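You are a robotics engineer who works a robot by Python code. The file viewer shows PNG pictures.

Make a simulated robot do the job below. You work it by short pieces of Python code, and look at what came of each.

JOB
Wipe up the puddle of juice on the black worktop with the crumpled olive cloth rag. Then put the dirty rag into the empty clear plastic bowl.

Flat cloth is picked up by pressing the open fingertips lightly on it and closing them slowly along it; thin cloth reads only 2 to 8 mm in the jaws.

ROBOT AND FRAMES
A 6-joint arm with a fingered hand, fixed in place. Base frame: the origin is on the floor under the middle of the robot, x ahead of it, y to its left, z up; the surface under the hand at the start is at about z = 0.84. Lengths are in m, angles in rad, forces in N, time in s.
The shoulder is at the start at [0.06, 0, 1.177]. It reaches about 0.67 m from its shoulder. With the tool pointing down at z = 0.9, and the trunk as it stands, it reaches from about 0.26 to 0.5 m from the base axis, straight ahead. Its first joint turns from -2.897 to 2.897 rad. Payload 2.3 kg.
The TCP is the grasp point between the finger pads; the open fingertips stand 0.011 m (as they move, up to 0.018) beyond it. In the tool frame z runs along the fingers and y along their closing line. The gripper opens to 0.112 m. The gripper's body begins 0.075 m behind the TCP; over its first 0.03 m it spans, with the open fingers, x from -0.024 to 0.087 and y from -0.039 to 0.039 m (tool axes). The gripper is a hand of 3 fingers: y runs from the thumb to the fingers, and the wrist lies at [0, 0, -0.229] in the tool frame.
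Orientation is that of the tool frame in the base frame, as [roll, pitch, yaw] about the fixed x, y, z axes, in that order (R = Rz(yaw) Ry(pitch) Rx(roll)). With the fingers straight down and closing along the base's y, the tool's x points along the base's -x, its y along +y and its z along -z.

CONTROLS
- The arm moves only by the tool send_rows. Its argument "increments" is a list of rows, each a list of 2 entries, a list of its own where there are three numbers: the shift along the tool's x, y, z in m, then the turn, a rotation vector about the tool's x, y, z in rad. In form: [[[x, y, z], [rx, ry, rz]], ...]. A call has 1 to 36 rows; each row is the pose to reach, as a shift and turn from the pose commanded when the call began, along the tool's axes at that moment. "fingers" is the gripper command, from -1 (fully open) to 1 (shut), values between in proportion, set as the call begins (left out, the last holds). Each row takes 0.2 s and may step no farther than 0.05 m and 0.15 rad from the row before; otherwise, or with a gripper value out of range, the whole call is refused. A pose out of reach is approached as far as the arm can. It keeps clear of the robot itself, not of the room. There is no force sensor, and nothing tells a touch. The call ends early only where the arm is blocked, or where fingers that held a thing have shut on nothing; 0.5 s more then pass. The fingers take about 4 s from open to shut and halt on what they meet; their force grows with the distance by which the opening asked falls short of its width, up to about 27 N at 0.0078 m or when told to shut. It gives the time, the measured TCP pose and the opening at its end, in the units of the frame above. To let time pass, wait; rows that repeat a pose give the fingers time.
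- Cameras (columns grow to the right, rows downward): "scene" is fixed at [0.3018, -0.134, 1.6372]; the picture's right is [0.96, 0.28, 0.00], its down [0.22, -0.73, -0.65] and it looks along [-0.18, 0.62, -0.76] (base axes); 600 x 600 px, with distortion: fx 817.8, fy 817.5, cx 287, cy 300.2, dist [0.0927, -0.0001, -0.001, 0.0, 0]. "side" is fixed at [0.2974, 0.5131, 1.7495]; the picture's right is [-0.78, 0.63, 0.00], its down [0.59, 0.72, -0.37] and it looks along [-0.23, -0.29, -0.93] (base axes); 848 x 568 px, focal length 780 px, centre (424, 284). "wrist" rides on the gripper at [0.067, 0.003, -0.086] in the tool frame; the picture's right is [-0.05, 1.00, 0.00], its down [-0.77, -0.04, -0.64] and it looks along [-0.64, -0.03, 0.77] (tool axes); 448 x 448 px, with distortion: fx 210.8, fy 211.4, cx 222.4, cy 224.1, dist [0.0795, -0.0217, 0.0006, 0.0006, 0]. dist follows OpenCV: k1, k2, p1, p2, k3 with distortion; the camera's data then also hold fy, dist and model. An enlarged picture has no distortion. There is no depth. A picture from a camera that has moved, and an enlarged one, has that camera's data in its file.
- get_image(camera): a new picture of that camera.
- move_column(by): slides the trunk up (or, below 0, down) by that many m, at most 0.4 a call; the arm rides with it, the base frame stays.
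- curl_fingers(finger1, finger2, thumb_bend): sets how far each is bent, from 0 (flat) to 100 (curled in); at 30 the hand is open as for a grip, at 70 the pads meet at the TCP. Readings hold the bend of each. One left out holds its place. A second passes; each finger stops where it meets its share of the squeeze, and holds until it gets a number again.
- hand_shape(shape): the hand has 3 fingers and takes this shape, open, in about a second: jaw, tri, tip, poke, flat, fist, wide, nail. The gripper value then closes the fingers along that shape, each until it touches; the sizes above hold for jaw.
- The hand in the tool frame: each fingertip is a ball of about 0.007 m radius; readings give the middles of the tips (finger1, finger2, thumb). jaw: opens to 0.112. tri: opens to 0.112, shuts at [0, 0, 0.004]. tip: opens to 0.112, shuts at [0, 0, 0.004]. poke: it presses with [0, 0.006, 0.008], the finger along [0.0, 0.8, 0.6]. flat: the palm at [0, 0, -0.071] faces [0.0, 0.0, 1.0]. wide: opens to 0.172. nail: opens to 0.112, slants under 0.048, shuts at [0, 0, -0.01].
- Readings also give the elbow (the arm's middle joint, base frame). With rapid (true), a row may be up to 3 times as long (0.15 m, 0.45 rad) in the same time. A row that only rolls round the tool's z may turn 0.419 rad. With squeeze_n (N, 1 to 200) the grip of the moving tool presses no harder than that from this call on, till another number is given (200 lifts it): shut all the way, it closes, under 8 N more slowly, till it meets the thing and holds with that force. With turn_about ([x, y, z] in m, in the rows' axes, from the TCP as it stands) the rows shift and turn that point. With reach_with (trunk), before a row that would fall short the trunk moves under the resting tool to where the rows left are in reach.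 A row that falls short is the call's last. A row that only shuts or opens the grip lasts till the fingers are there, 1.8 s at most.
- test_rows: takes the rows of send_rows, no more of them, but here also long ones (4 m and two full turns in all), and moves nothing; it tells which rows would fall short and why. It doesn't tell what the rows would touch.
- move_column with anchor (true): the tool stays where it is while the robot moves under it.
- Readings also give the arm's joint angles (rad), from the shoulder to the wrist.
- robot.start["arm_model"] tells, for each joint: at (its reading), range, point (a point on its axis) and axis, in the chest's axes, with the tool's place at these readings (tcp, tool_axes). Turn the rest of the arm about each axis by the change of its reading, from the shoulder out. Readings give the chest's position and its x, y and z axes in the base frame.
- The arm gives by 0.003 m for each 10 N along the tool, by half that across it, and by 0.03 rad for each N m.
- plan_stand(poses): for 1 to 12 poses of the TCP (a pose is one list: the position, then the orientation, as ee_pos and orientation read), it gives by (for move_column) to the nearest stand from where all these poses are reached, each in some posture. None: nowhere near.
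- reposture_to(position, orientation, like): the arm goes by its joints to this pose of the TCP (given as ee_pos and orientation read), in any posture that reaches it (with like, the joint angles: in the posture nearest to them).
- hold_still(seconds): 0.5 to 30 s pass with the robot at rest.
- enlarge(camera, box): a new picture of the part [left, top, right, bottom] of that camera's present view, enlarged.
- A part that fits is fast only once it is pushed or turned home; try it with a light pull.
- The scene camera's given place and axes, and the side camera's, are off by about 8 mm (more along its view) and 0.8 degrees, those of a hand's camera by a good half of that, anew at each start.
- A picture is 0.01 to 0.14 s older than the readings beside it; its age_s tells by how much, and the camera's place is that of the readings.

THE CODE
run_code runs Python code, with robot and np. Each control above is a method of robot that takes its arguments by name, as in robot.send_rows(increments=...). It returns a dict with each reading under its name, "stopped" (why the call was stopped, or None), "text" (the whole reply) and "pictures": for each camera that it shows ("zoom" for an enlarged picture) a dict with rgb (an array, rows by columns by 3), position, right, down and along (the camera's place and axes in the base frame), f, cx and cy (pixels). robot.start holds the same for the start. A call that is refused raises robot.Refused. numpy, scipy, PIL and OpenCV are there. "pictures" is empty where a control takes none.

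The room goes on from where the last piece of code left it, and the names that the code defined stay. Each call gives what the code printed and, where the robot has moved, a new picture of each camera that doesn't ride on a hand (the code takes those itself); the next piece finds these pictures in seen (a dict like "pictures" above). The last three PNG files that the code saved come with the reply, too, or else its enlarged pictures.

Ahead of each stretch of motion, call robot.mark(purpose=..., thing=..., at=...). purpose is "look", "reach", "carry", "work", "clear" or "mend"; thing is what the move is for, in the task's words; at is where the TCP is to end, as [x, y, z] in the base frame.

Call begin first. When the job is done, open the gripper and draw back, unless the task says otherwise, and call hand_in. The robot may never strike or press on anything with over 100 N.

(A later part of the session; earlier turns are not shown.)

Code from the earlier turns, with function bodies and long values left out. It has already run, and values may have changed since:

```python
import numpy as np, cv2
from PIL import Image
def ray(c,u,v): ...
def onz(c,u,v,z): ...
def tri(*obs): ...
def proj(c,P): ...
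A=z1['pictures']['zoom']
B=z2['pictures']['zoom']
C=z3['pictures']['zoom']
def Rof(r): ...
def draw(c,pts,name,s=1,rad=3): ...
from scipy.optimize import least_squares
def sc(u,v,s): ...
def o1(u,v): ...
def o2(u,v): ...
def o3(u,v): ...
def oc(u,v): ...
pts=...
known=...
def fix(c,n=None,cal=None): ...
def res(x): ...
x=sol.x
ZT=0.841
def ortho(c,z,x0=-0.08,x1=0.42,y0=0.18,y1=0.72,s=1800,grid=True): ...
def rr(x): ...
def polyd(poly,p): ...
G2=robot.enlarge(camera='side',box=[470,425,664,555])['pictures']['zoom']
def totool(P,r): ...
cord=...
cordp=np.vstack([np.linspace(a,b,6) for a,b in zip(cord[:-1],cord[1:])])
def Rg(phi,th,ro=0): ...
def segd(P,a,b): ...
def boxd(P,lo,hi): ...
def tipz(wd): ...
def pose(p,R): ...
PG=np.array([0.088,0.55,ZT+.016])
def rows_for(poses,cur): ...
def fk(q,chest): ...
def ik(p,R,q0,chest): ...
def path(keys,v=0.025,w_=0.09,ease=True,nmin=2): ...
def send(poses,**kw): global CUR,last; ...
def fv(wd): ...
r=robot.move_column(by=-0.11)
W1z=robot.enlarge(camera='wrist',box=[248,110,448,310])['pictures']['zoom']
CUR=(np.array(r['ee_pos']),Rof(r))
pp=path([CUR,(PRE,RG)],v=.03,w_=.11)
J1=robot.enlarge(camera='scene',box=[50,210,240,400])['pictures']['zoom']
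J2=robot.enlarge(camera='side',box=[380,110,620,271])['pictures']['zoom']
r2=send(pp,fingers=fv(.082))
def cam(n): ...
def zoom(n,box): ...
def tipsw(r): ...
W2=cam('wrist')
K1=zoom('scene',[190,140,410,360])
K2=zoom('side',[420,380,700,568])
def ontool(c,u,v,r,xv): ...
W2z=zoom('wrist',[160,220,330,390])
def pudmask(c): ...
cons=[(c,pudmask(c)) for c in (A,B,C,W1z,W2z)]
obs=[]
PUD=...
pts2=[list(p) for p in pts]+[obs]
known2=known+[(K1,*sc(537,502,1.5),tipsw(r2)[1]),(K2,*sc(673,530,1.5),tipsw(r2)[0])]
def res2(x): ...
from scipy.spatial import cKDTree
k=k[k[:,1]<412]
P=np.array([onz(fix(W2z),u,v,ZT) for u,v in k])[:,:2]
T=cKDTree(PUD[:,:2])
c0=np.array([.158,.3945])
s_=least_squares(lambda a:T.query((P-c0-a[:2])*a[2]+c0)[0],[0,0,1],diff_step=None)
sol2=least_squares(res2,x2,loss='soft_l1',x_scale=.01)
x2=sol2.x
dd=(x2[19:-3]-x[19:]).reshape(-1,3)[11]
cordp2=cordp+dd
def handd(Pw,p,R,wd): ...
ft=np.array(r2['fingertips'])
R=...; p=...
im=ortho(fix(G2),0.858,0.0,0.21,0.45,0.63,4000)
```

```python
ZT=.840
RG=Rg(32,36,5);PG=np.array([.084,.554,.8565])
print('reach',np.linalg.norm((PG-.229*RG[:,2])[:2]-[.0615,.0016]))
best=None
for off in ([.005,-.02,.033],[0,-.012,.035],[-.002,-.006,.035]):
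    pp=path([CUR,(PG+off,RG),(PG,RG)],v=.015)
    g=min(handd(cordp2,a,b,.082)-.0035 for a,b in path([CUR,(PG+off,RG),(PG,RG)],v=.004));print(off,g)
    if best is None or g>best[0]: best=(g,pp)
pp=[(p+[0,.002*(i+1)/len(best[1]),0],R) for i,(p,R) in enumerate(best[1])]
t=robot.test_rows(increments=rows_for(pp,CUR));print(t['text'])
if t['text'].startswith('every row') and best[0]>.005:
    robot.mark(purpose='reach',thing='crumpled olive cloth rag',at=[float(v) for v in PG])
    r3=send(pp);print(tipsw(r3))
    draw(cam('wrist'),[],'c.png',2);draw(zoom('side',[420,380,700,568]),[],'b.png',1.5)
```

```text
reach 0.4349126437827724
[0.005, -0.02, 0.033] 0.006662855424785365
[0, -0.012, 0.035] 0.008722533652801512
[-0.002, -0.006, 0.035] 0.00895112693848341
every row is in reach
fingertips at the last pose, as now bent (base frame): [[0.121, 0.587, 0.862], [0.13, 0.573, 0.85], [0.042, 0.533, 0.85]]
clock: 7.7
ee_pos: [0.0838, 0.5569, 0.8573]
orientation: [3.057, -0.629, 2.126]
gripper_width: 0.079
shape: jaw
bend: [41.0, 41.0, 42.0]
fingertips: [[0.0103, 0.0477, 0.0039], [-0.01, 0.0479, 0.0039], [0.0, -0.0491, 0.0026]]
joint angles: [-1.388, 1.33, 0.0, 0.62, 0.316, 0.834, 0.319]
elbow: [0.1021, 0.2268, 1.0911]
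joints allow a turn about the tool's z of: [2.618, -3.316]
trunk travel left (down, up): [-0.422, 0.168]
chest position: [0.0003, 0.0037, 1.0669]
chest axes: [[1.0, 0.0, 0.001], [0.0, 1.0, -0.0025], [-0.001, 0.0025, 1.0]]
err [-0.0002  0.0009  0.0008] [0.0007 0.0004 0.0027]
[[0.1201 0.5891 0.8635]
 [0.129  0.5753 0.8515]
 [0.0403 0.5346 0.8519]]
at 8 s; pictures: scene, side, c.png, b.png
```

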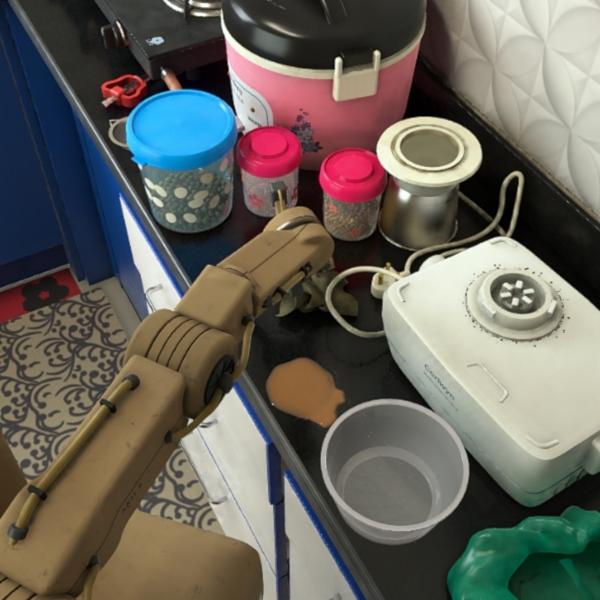

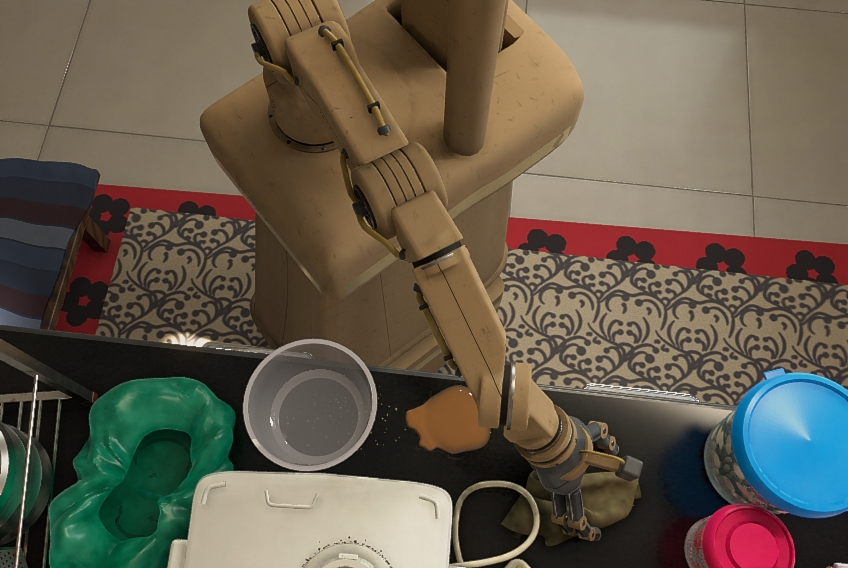

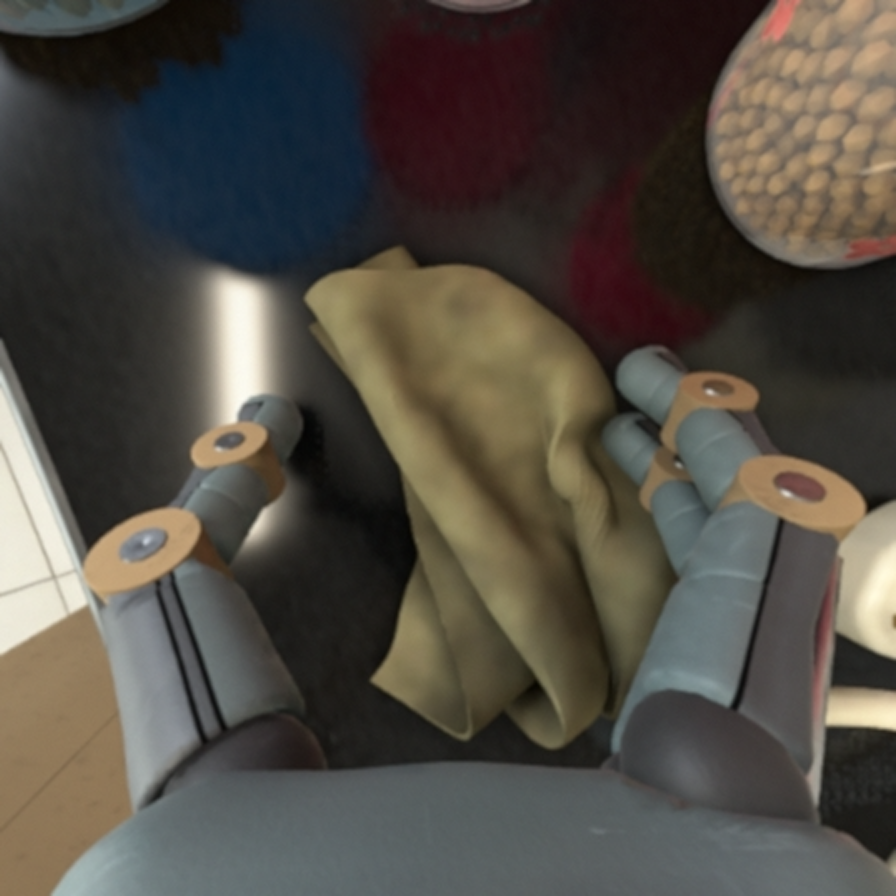

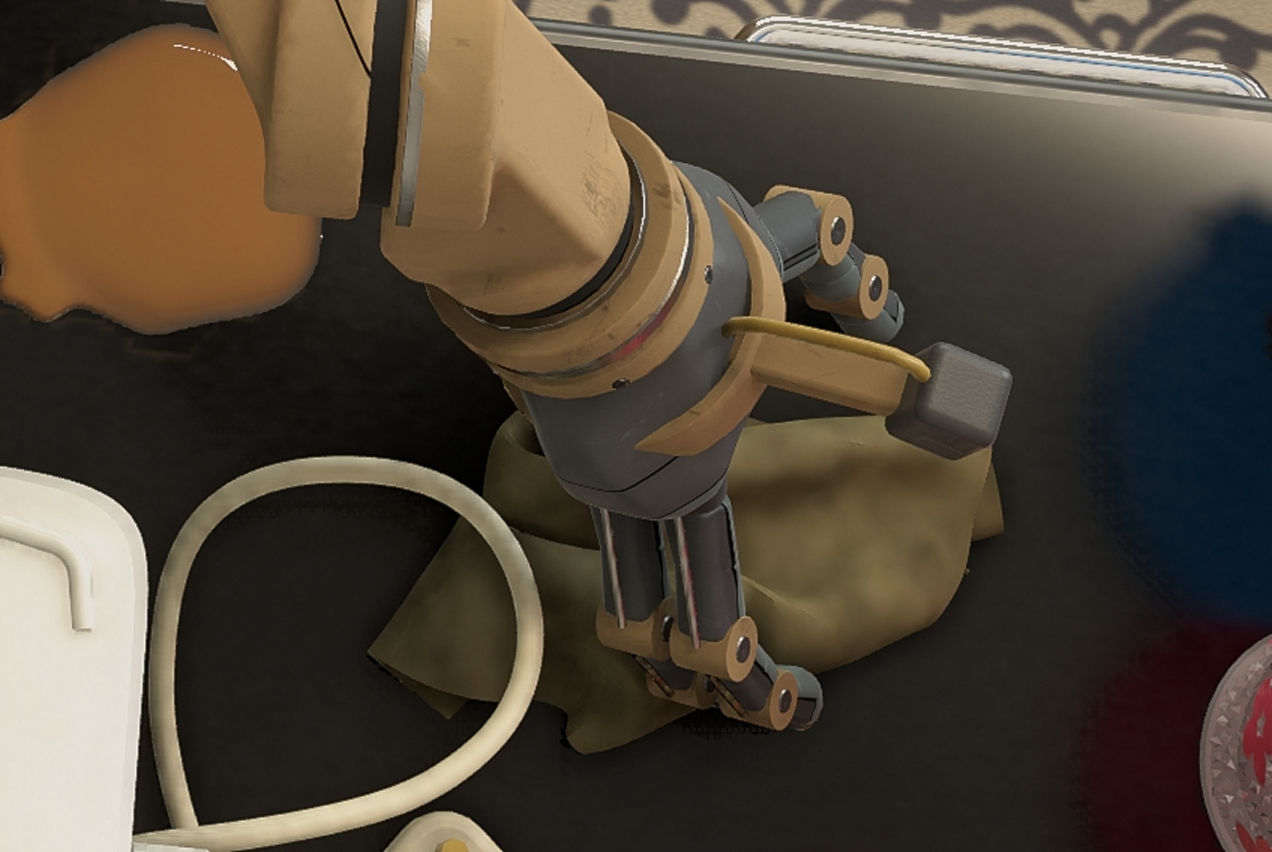

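```python
p0=CUR[0].copy()
pp=[(p0+np.array([.006,0,-.001])*(i+1)/14,RG) for i in range(14)]
r4=send(pp,fingers=1);print(tipsw(r4))
draw(cam('wrist'),[],'c.png',2);draw(zoom('side',[420,380,700,568]),[],'b.png',1.5)
```

```text
clock: 14.6
ee_pos: [0.0902, 0.5554, 0.8588]
orientation: [3.054, -0.633, 2.128]
gripper_width: 0.0003
shape: jaw
bend: [71.0, 71.0, 70.0]
fingertips: [[0.01, 0.0036, 0.0059], [-0.0105, 0.0045, 0.0036], [-0.0002, -0.0074, 0.0036]]
joint angles: [-1.372, 1.346, 0.0, 0.59, 0.311, 0.855, 0.304]
elbow: [0.1066, 0.2257, 1.0919]
joints allow a turn about the tool's z of: [2.618, -3.316]
trunk travel left (down, up): [-0.422, 0.168]
chest position: [-0.0011, 0.0017, 1.0672]
chest axes: [[1.0, 0.0, 0.0014], [0.0, 1.0, -0.0016], [-0.0014, 0.0016, 1.0]]
err [ 0.0002 -0.0006  0.0033] [-0.0011  0.0046  0.0015]
[[0.0877 0.5672 0.8602]
 [0.0978 0.5524 0.85  ]
 [0.083  0.5537 0.8553]]
at 15 s; pictures: scene, side, c.png, b.png
```

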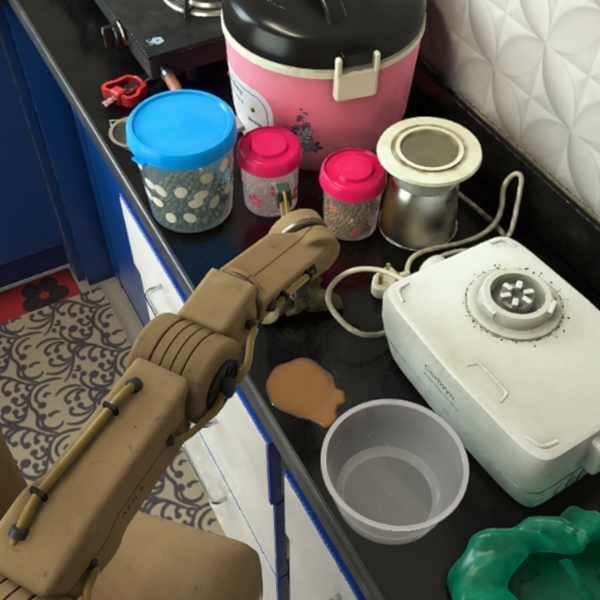

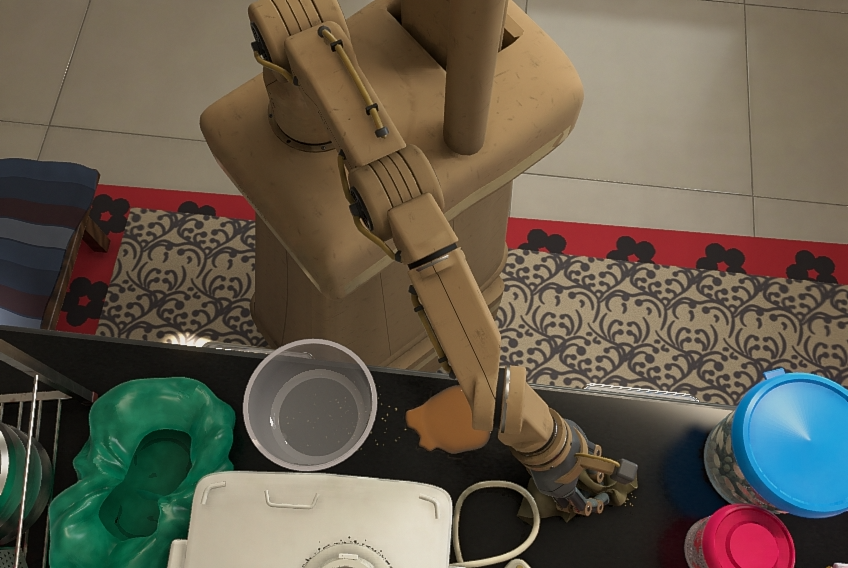

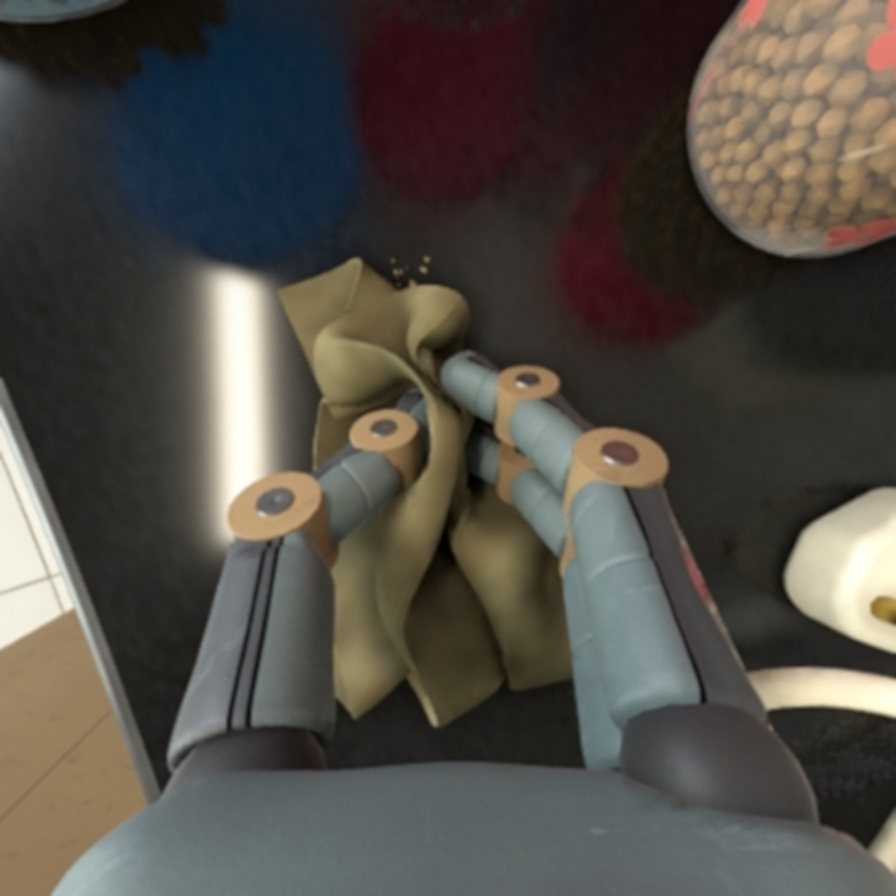

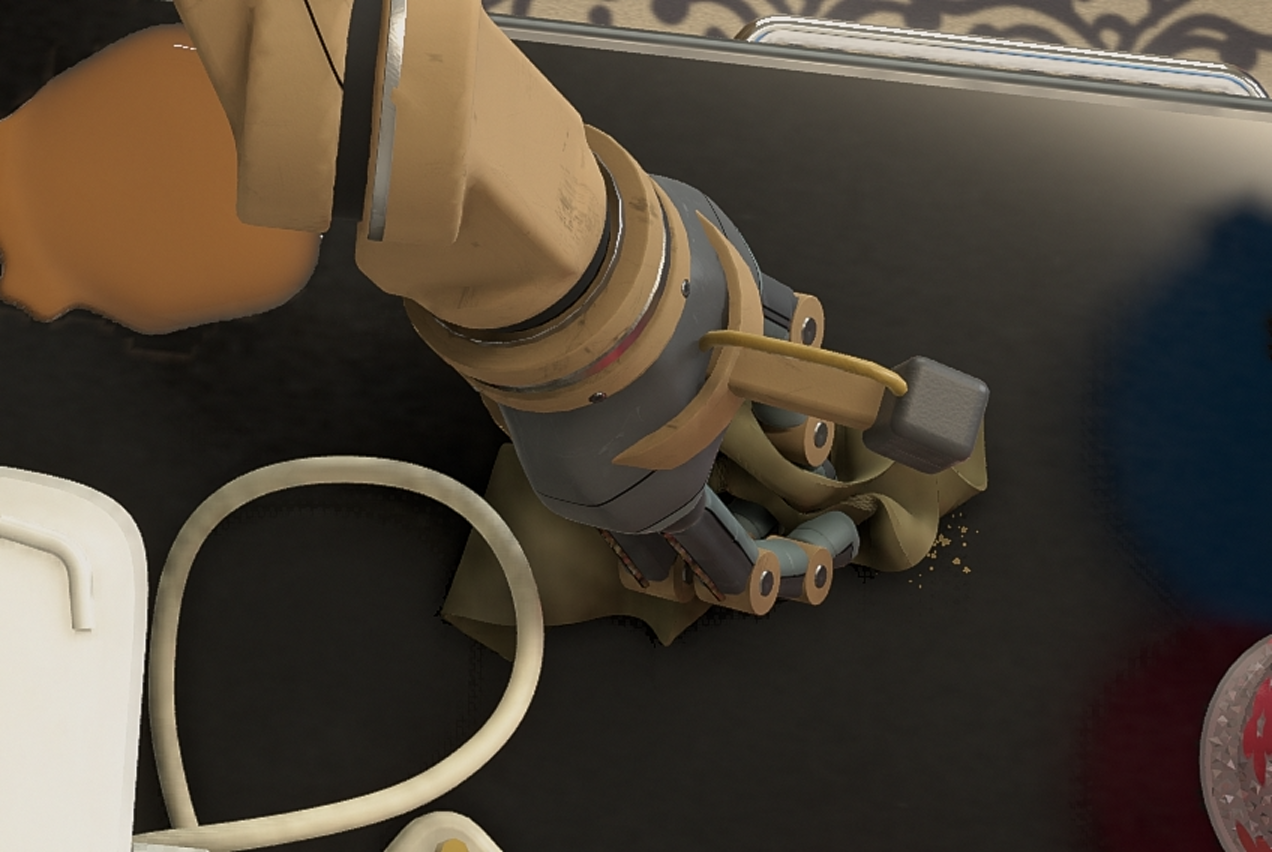

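```python
U=np.array([1,-1,0])/2**.5;N=np.array([1,1,0])/2**.5
def un(u,n,z): return U*u+N*n+[0,0,z]
def toun(P): P=np.array(P);return np.stack([P@U,P@N,P[...,2]],-1)
PUD=np.array([onz(fix(B),u,v,ZT) for u,v in cons[1][1]]);q_=toun(PUD);print(q_.min(0),q_.max(0))
print('edge',toun([onz(fix(B),u,v,ZT) for u,v in [(50,56),(260,78),(560,109),(830,138)]]))
RW=Rg(45,30,0);P1=un(-.275,.395,.905)
pp=path([CUR,(un(-.325,.425,.876),Rg(35,35,4)),(P1,RW)],v=.014)
print(min(handd(cordp2,a,b,.005) for a,b in pp))
robot.mark(purpose='carry',thing='crumpled olive cloth rag',at=[float(v) for v in P1])
r5=send(pp);print(tipsw(r5))
def look():
    global Wc,Sc,Dc
    Wc=cam('wrist');Dc=zoom('side',[330,340,670,568]);Sc=zoom('scene',[200,240,440,480])
    draw(Sc,[],'a.png',1.5);draw(Dc,[],'b.png',1.5);draw(Wc,[],'c.png',2)
look()
```

```text
[-0.2129  0.3502  0.84  ] [-0.1119  0.43    0.84  ]
edge [[-0.0707  0.3441  0.84  ]
 [-0.1675  0.3437  0.84  ]
 [-0.3046  0.343   0.84  ]
 [-0.4269  0.3429  0.84  ]]
0.01636219333866513
clock: 17.0
ee_pos: [0.0863, 0.4734, 0.9037]
orientation: [3.141, -0.524, 2.353]
gripper_width: 0.0003
shape: jaw
bend: [71.0, 71.0, 70.0]
fingertips: [[0.0095, 0.0027, 0.0054], [-0.0105, 0.0045, 0.0036], [-0.0002, -0.0074, 0.0036]]
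joint angles: [-1.299, 0.948, 0.0, 1.114, 0.314, 1.045, -0.101]
elbow: [0.1141, 0.1988, 1.1753]
joints allow a turn about the tool's z of: [2.967, -2.793]
trunk travel left (down, up): [-0.422, 0.168]
chest position: [-0.0015, 0.002, 1.0677]
chest axes: [[1.0, 0.0, 0.0009], [0.0, 1.0, -0.0023], [-0.0009, 0.0023, 1.0]]
err [ 0.0014 -0.0004 -0.0013] [-0.0022  0.0004  0.0028]
[[0.0805 0.4831 0.9038]
 [0.0946 0.4714 0.8953]
 [0.0799 0.4693 0.9005]]
at 17 s; pictures: scene, side, a.png, b.png, c.png
```

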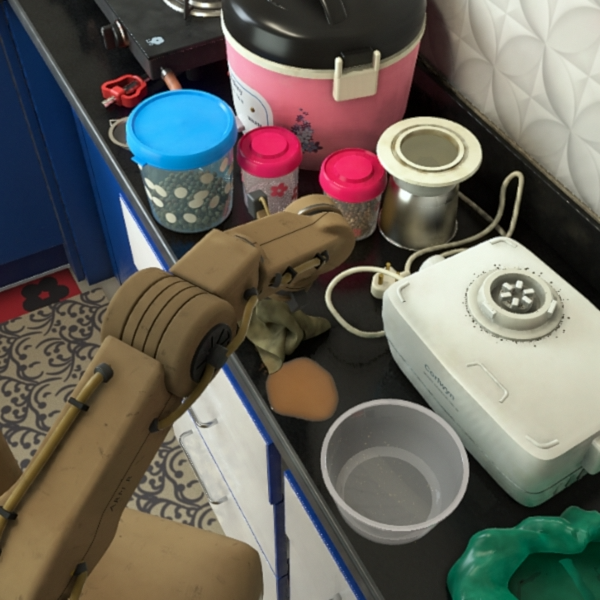

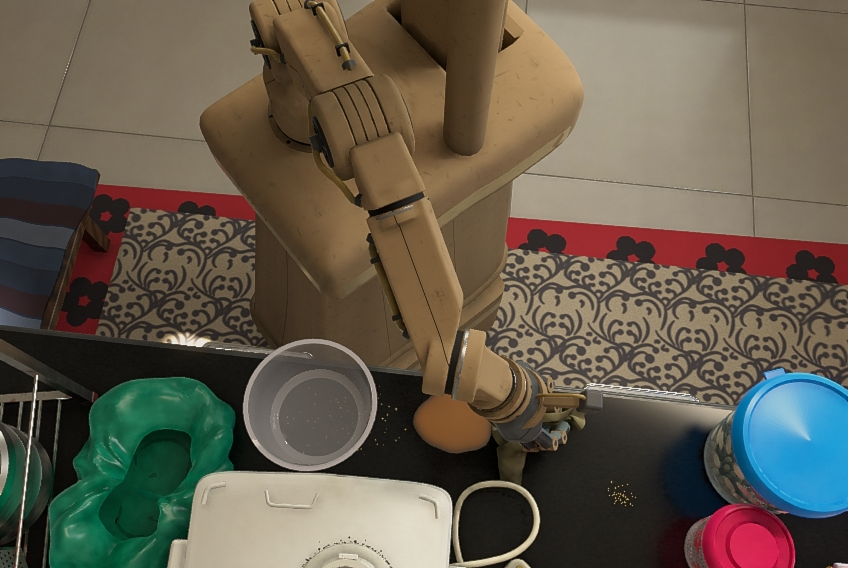

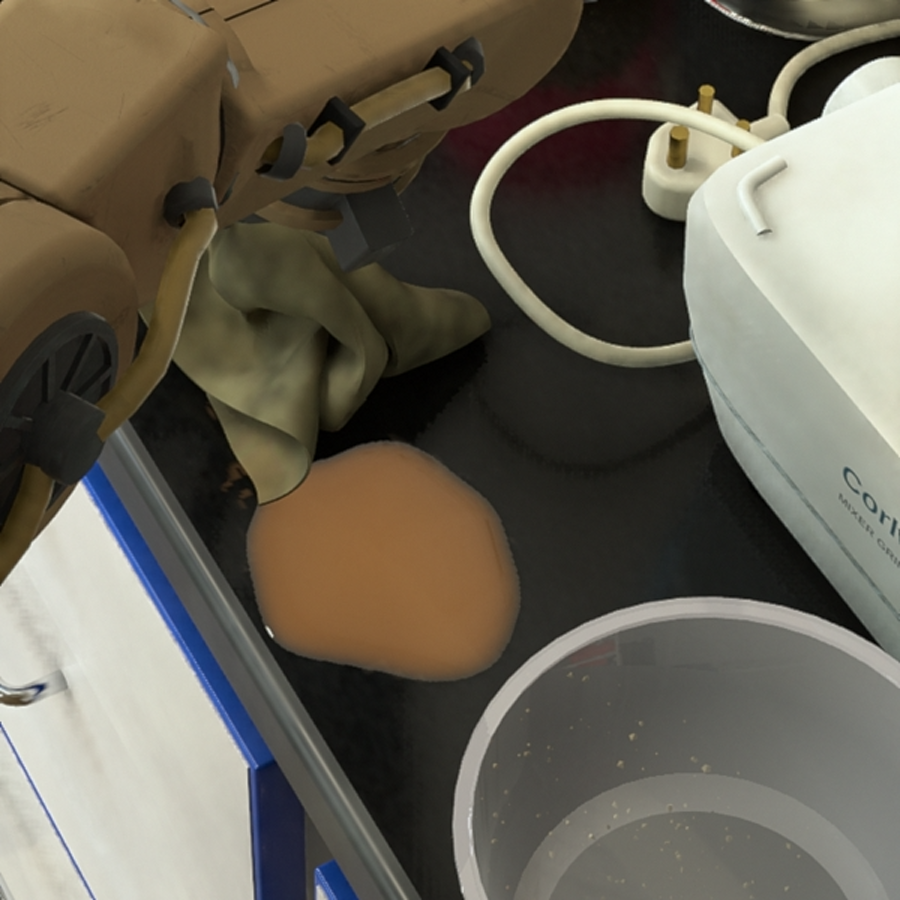

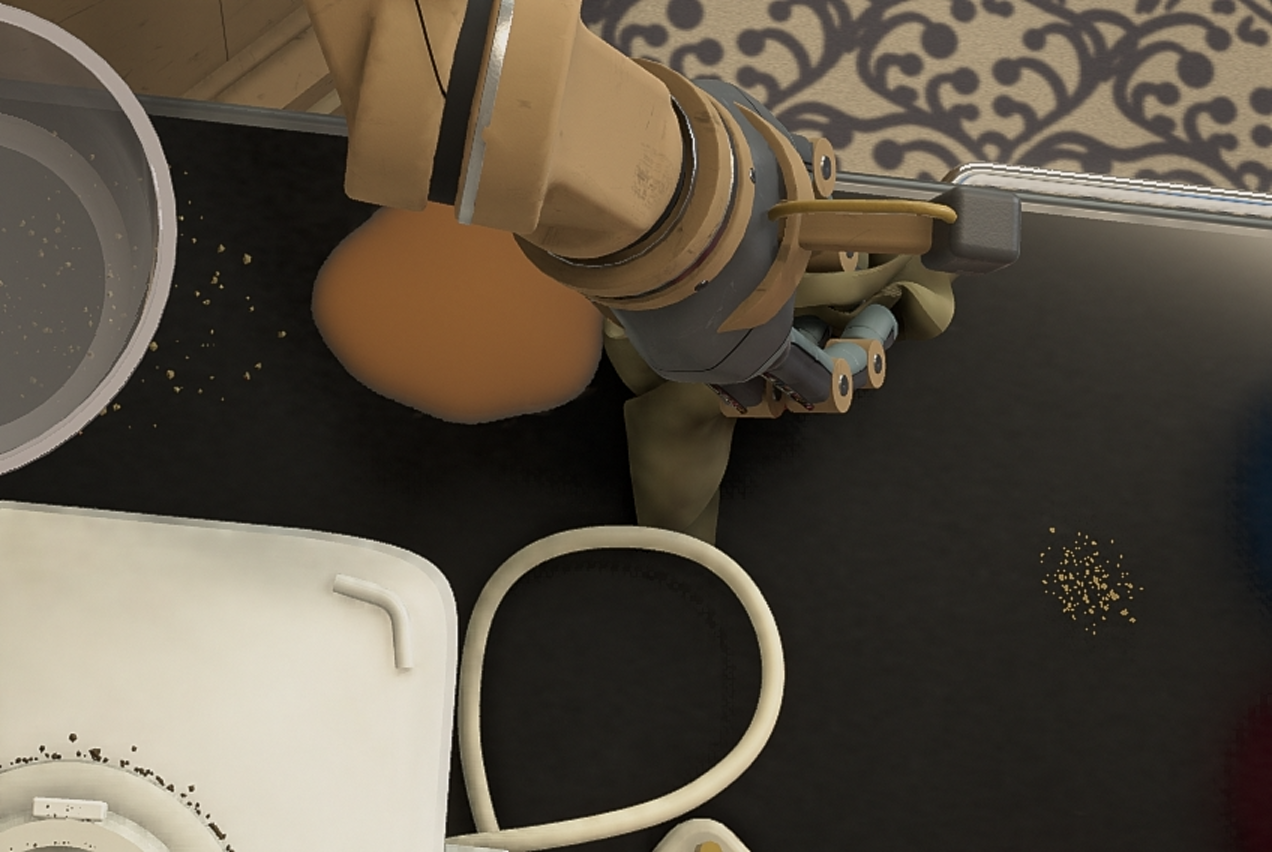

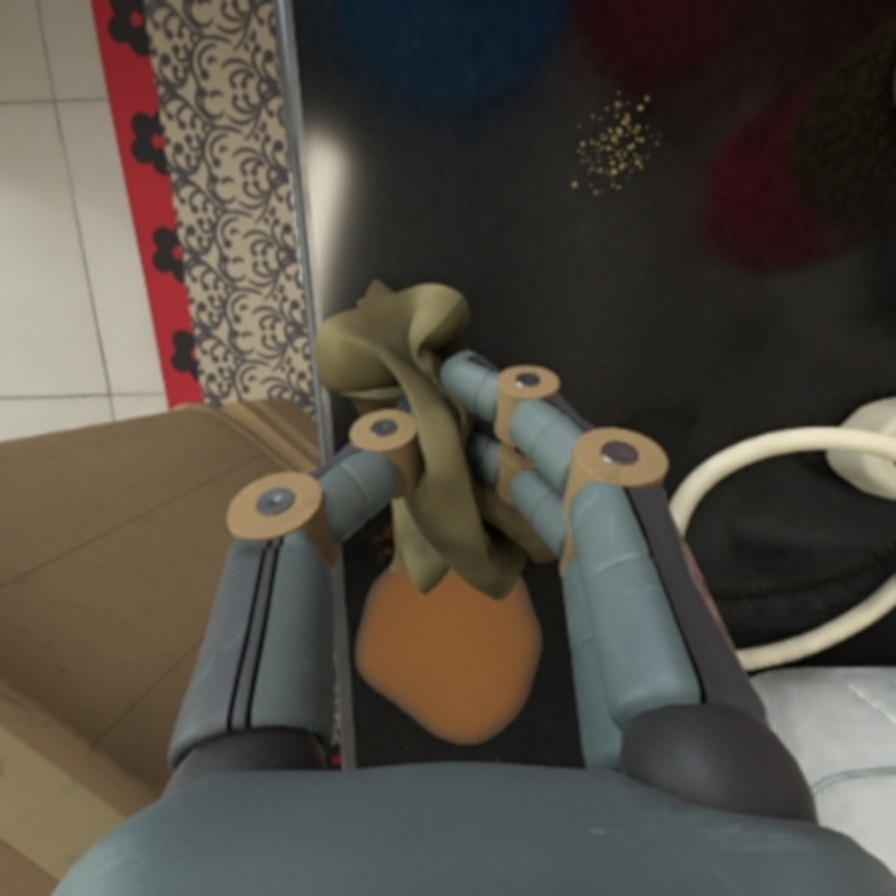

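```python
s_=least_squares(rr,[.28,.29,.91,.07]);BOWL=s_.x;print(BOWL)
an=np.linspace(0,2*np.pi,80)
bowlp=np.vstack([np.stack([BOWL[0]+r_*np.cos(an),BOWL[1]+r_*np.sin(an),0*an+z_],1) for r_,z_ in ((BOWL[3],BOWL[2]),(.063,.88),(.057,.85))])
mixp=np.array([un(u,.482,z) for u in np.arange(-.17,.09,.01) for z in np.arange(.85,.975,.01)])
def gaps(pp,wd=.005): return [round(float(min(handd(o,a,b,wd) for a,b in pp)),4) for o in (cordp2,bowlp,mixp)]
def lowtip(R): return -(np.array(last['fingertips'])@R.T)[:,2].min()
def wp(u,n,th,h=.011,phi=45):
    R=Rg(phi,th,0);return (un(u,n,ZT+h+lowtip(R)),R)
end=wp(-.182,.39,22,.0125)
pp=path([CUR,(un(-.225,.392,.915),Rg(45,26)),(un(-.188,.39,.897),Rg(45,23)),end],v=.012)
print(gaps(pp),end[0])
robot.mark(purpose='work',thing='puddle of juice',at=[float(v) for v in end[0]])
r6=send(pp);print(tipsw(r6));look()
```

```text
[0.2789 0.2937 0.914  0.0721]
[0.0399, 0.0259, 0.0411] [0.1471 0.4045 0.8598]
clock: 19.9
ee_pos: [0.1474, 0.4034, 0.8614]
orientation: [3.141, -0.39, 2.357]
gripper_width: 0.0003
shape: jaw
bend: [71.0, 71.0, 70.0]
fingertips: [[0.0094, 0.0045, 0.0059], [-0.0105, 0.0045, 0.0036], [-0.0002, -0.0074, 0.0036]]
joint angles: [-1.157, 0.871, 0.0, 1.433, 0.307, 0.89, -0.246]
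elbow: [0.1358, 0.1771, 1.193]
joints allow a turn about the tool's z of: [3.142, -2.793]
trunk travel left (down, up): [-0.422, 0.168]
chest position: [-0.0015, 0.0015, 1.0679]
chest axes: [[1.0, 0.0, 0.0009], [0.0, 1.0, -0.0018], [-0.0009, 0.0018, 1.0]]
err [ 0.0003 -0.0011  0.0016] [-0.0003  0.006  -0.0007]
[[0.1428 0.4143 0.8595]
 [0.1565 0.4007 0.8541]
 [0.1413 0.399  0.858 ]]
at 20 s; pictures: scene, side, a.png, b.png, c.png
```

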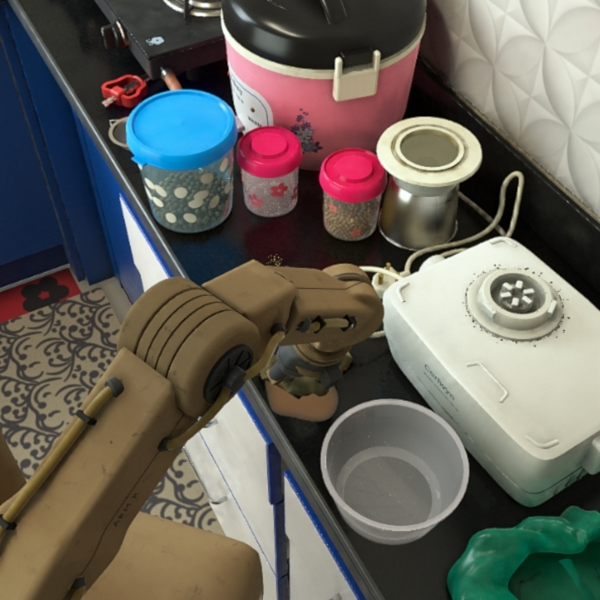

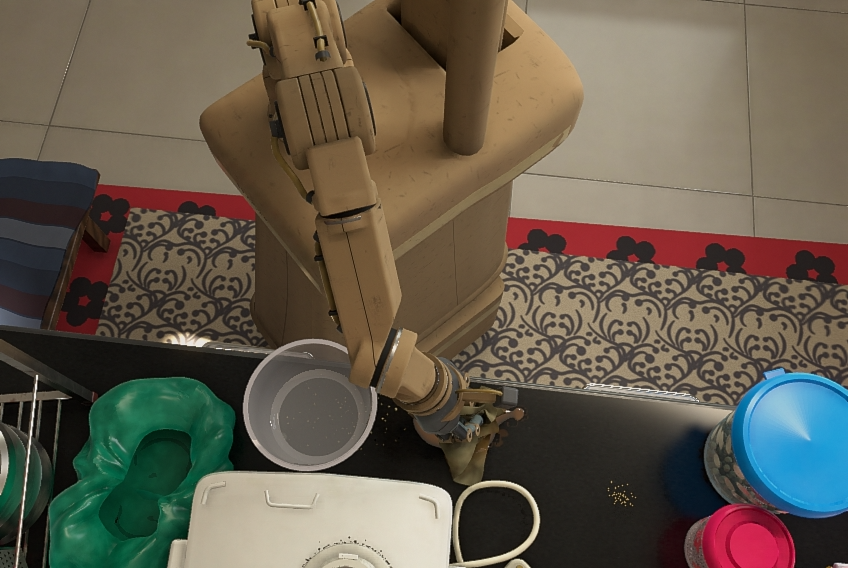

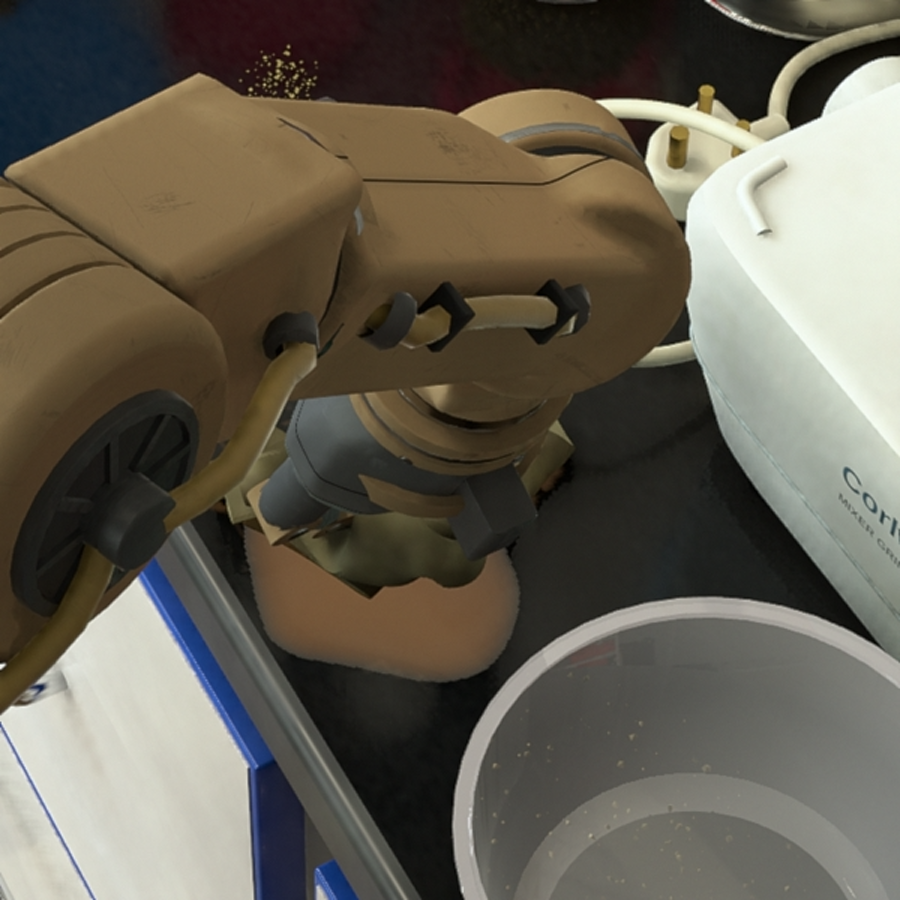

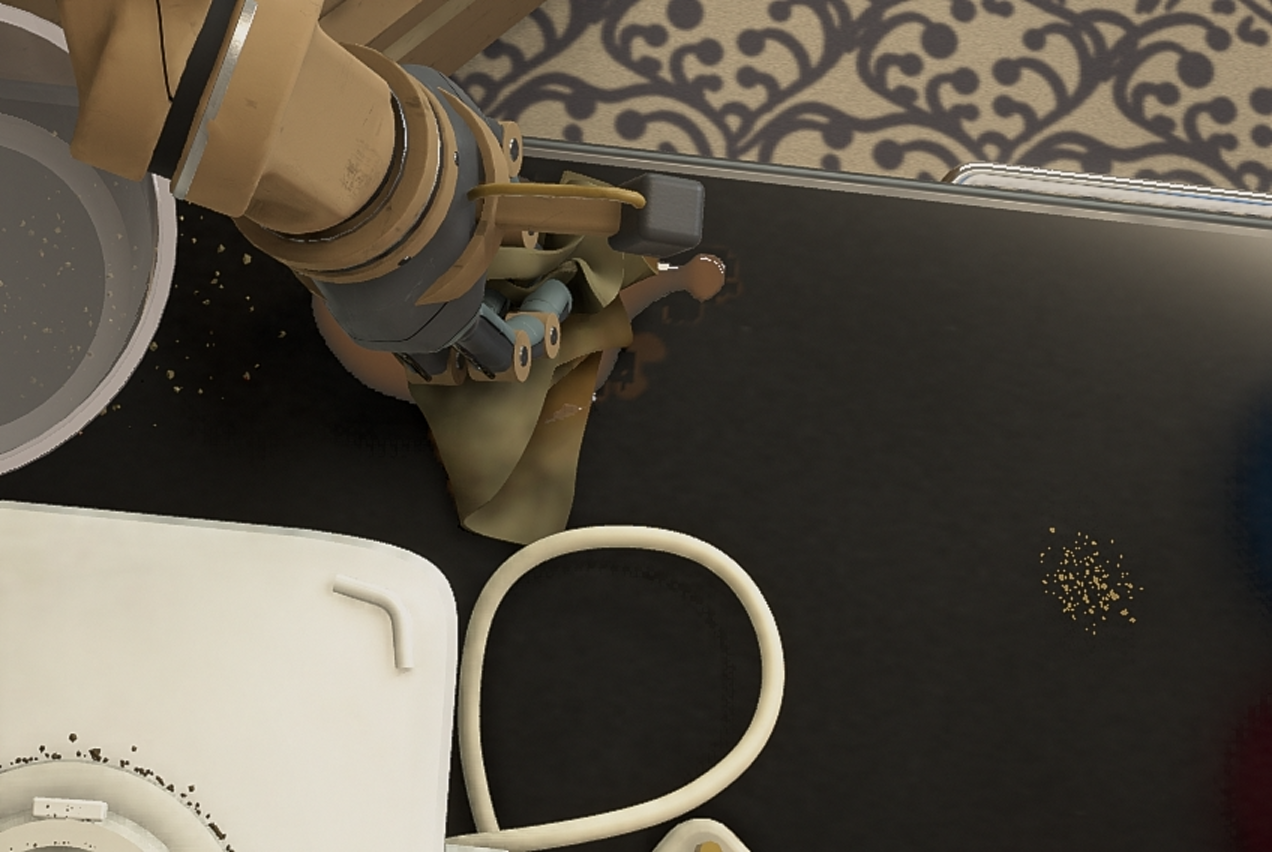

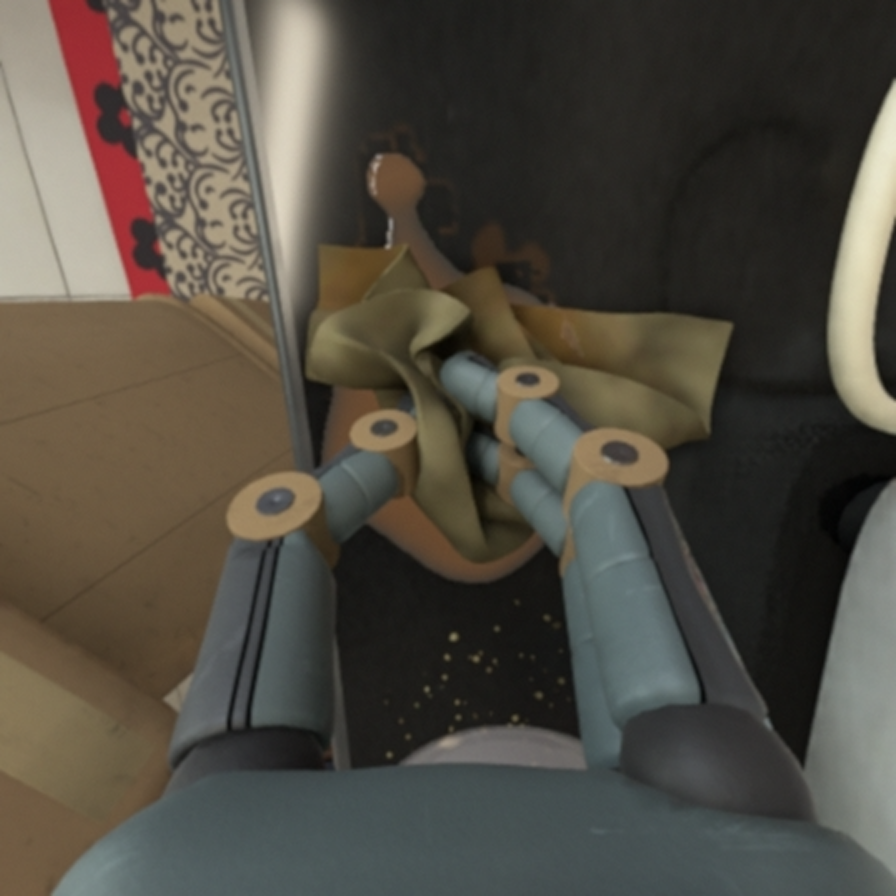

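```python
print('streak',toun([onz(fix(Dc),*sc(u,v,1.5),ZT) for u,v in [(707,275),(738,270),(650,348),(625,395),(315,305)]]))
ks=[CUR,wp(-.155,.386,16,.012),wp(-.128,.393,10,.012),wp(-.14,.411,11,.012),wp(-.175,.412,15,.012),wp(-.215,.40,18,.012),wp(-.268,.382,20,.012)]
pp=path(ks,v=.0066,w_=.05);print(len(pp),gaps(pp))
t=robot.test_rows(increments=rows_for(pp,CUR));print(t['text'])
if t['text'].startswith('every') and min(gaps(pp))>.012:
    robot.mark(purpose='work',thing='puddle of juice',at=[float(v) for v in ks[-1][0]])
    r7=send(pp);print(tipsw(r7));look()
```

```text
streak [[-0.2435  0.3758  0.84  ]
 [-0.2531  0.3732  0.84  ]
 [-0.2274  0.4006  0.84  ]
 [-0.2208  0.416   0.84  ]
 [-0.1222  0.3988  0.84  ]]
34 [0.02, 0.0144, 0.0168]
every row is in reach
fingertips at the last pose, as now bent (base frame): [[0.076, 0.469, 0.856], [0.09, 0.456, 0.851], [0.075, 0.454, 0.854]]
clock: 27.0
ee_pos: [0.0818, 0.4606, 0.8582]
orientation: [3.139, -0.346, 2.357]
gripper_width: 0.0003
shape: jaw
bend: [71.0, 71.0, 70.0]
fingertips: [[0.0105, 0.0032, 0.0056], [-0.0105, 0.0045, 0.0036], [-0.0002, -0.0074, 0.0036]]
joint angles: [-1.382, 1.038, 0.0, 1.072, 0.108, 1.011, 0.101]
elbow: [0.0992, 0.2113, 1.1596]
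joints allow a turn about the tool's z of: [2.793, -2.967]
trunk travel left (down, up): [-0.422, 0.168]
chest position: [-0.0015, 0.002, 1.0677]
chest axes: [[1.0, 0.0, 0.0009], [0.0, 1.0, -0.0024], [-0.0009, 0.0024, 1.0]]
err [ 0.0012  0.001  -0.0008] [-0.0023 -0.0031 -0.0008]
[[0.0757 0.4712 0.8565]
 [0.0911 0.4577 0.8513]
 [0.0758 0.4561 0.8547]]
at 27 s; pictures: scene, side, a.png, b.png, c.png
```

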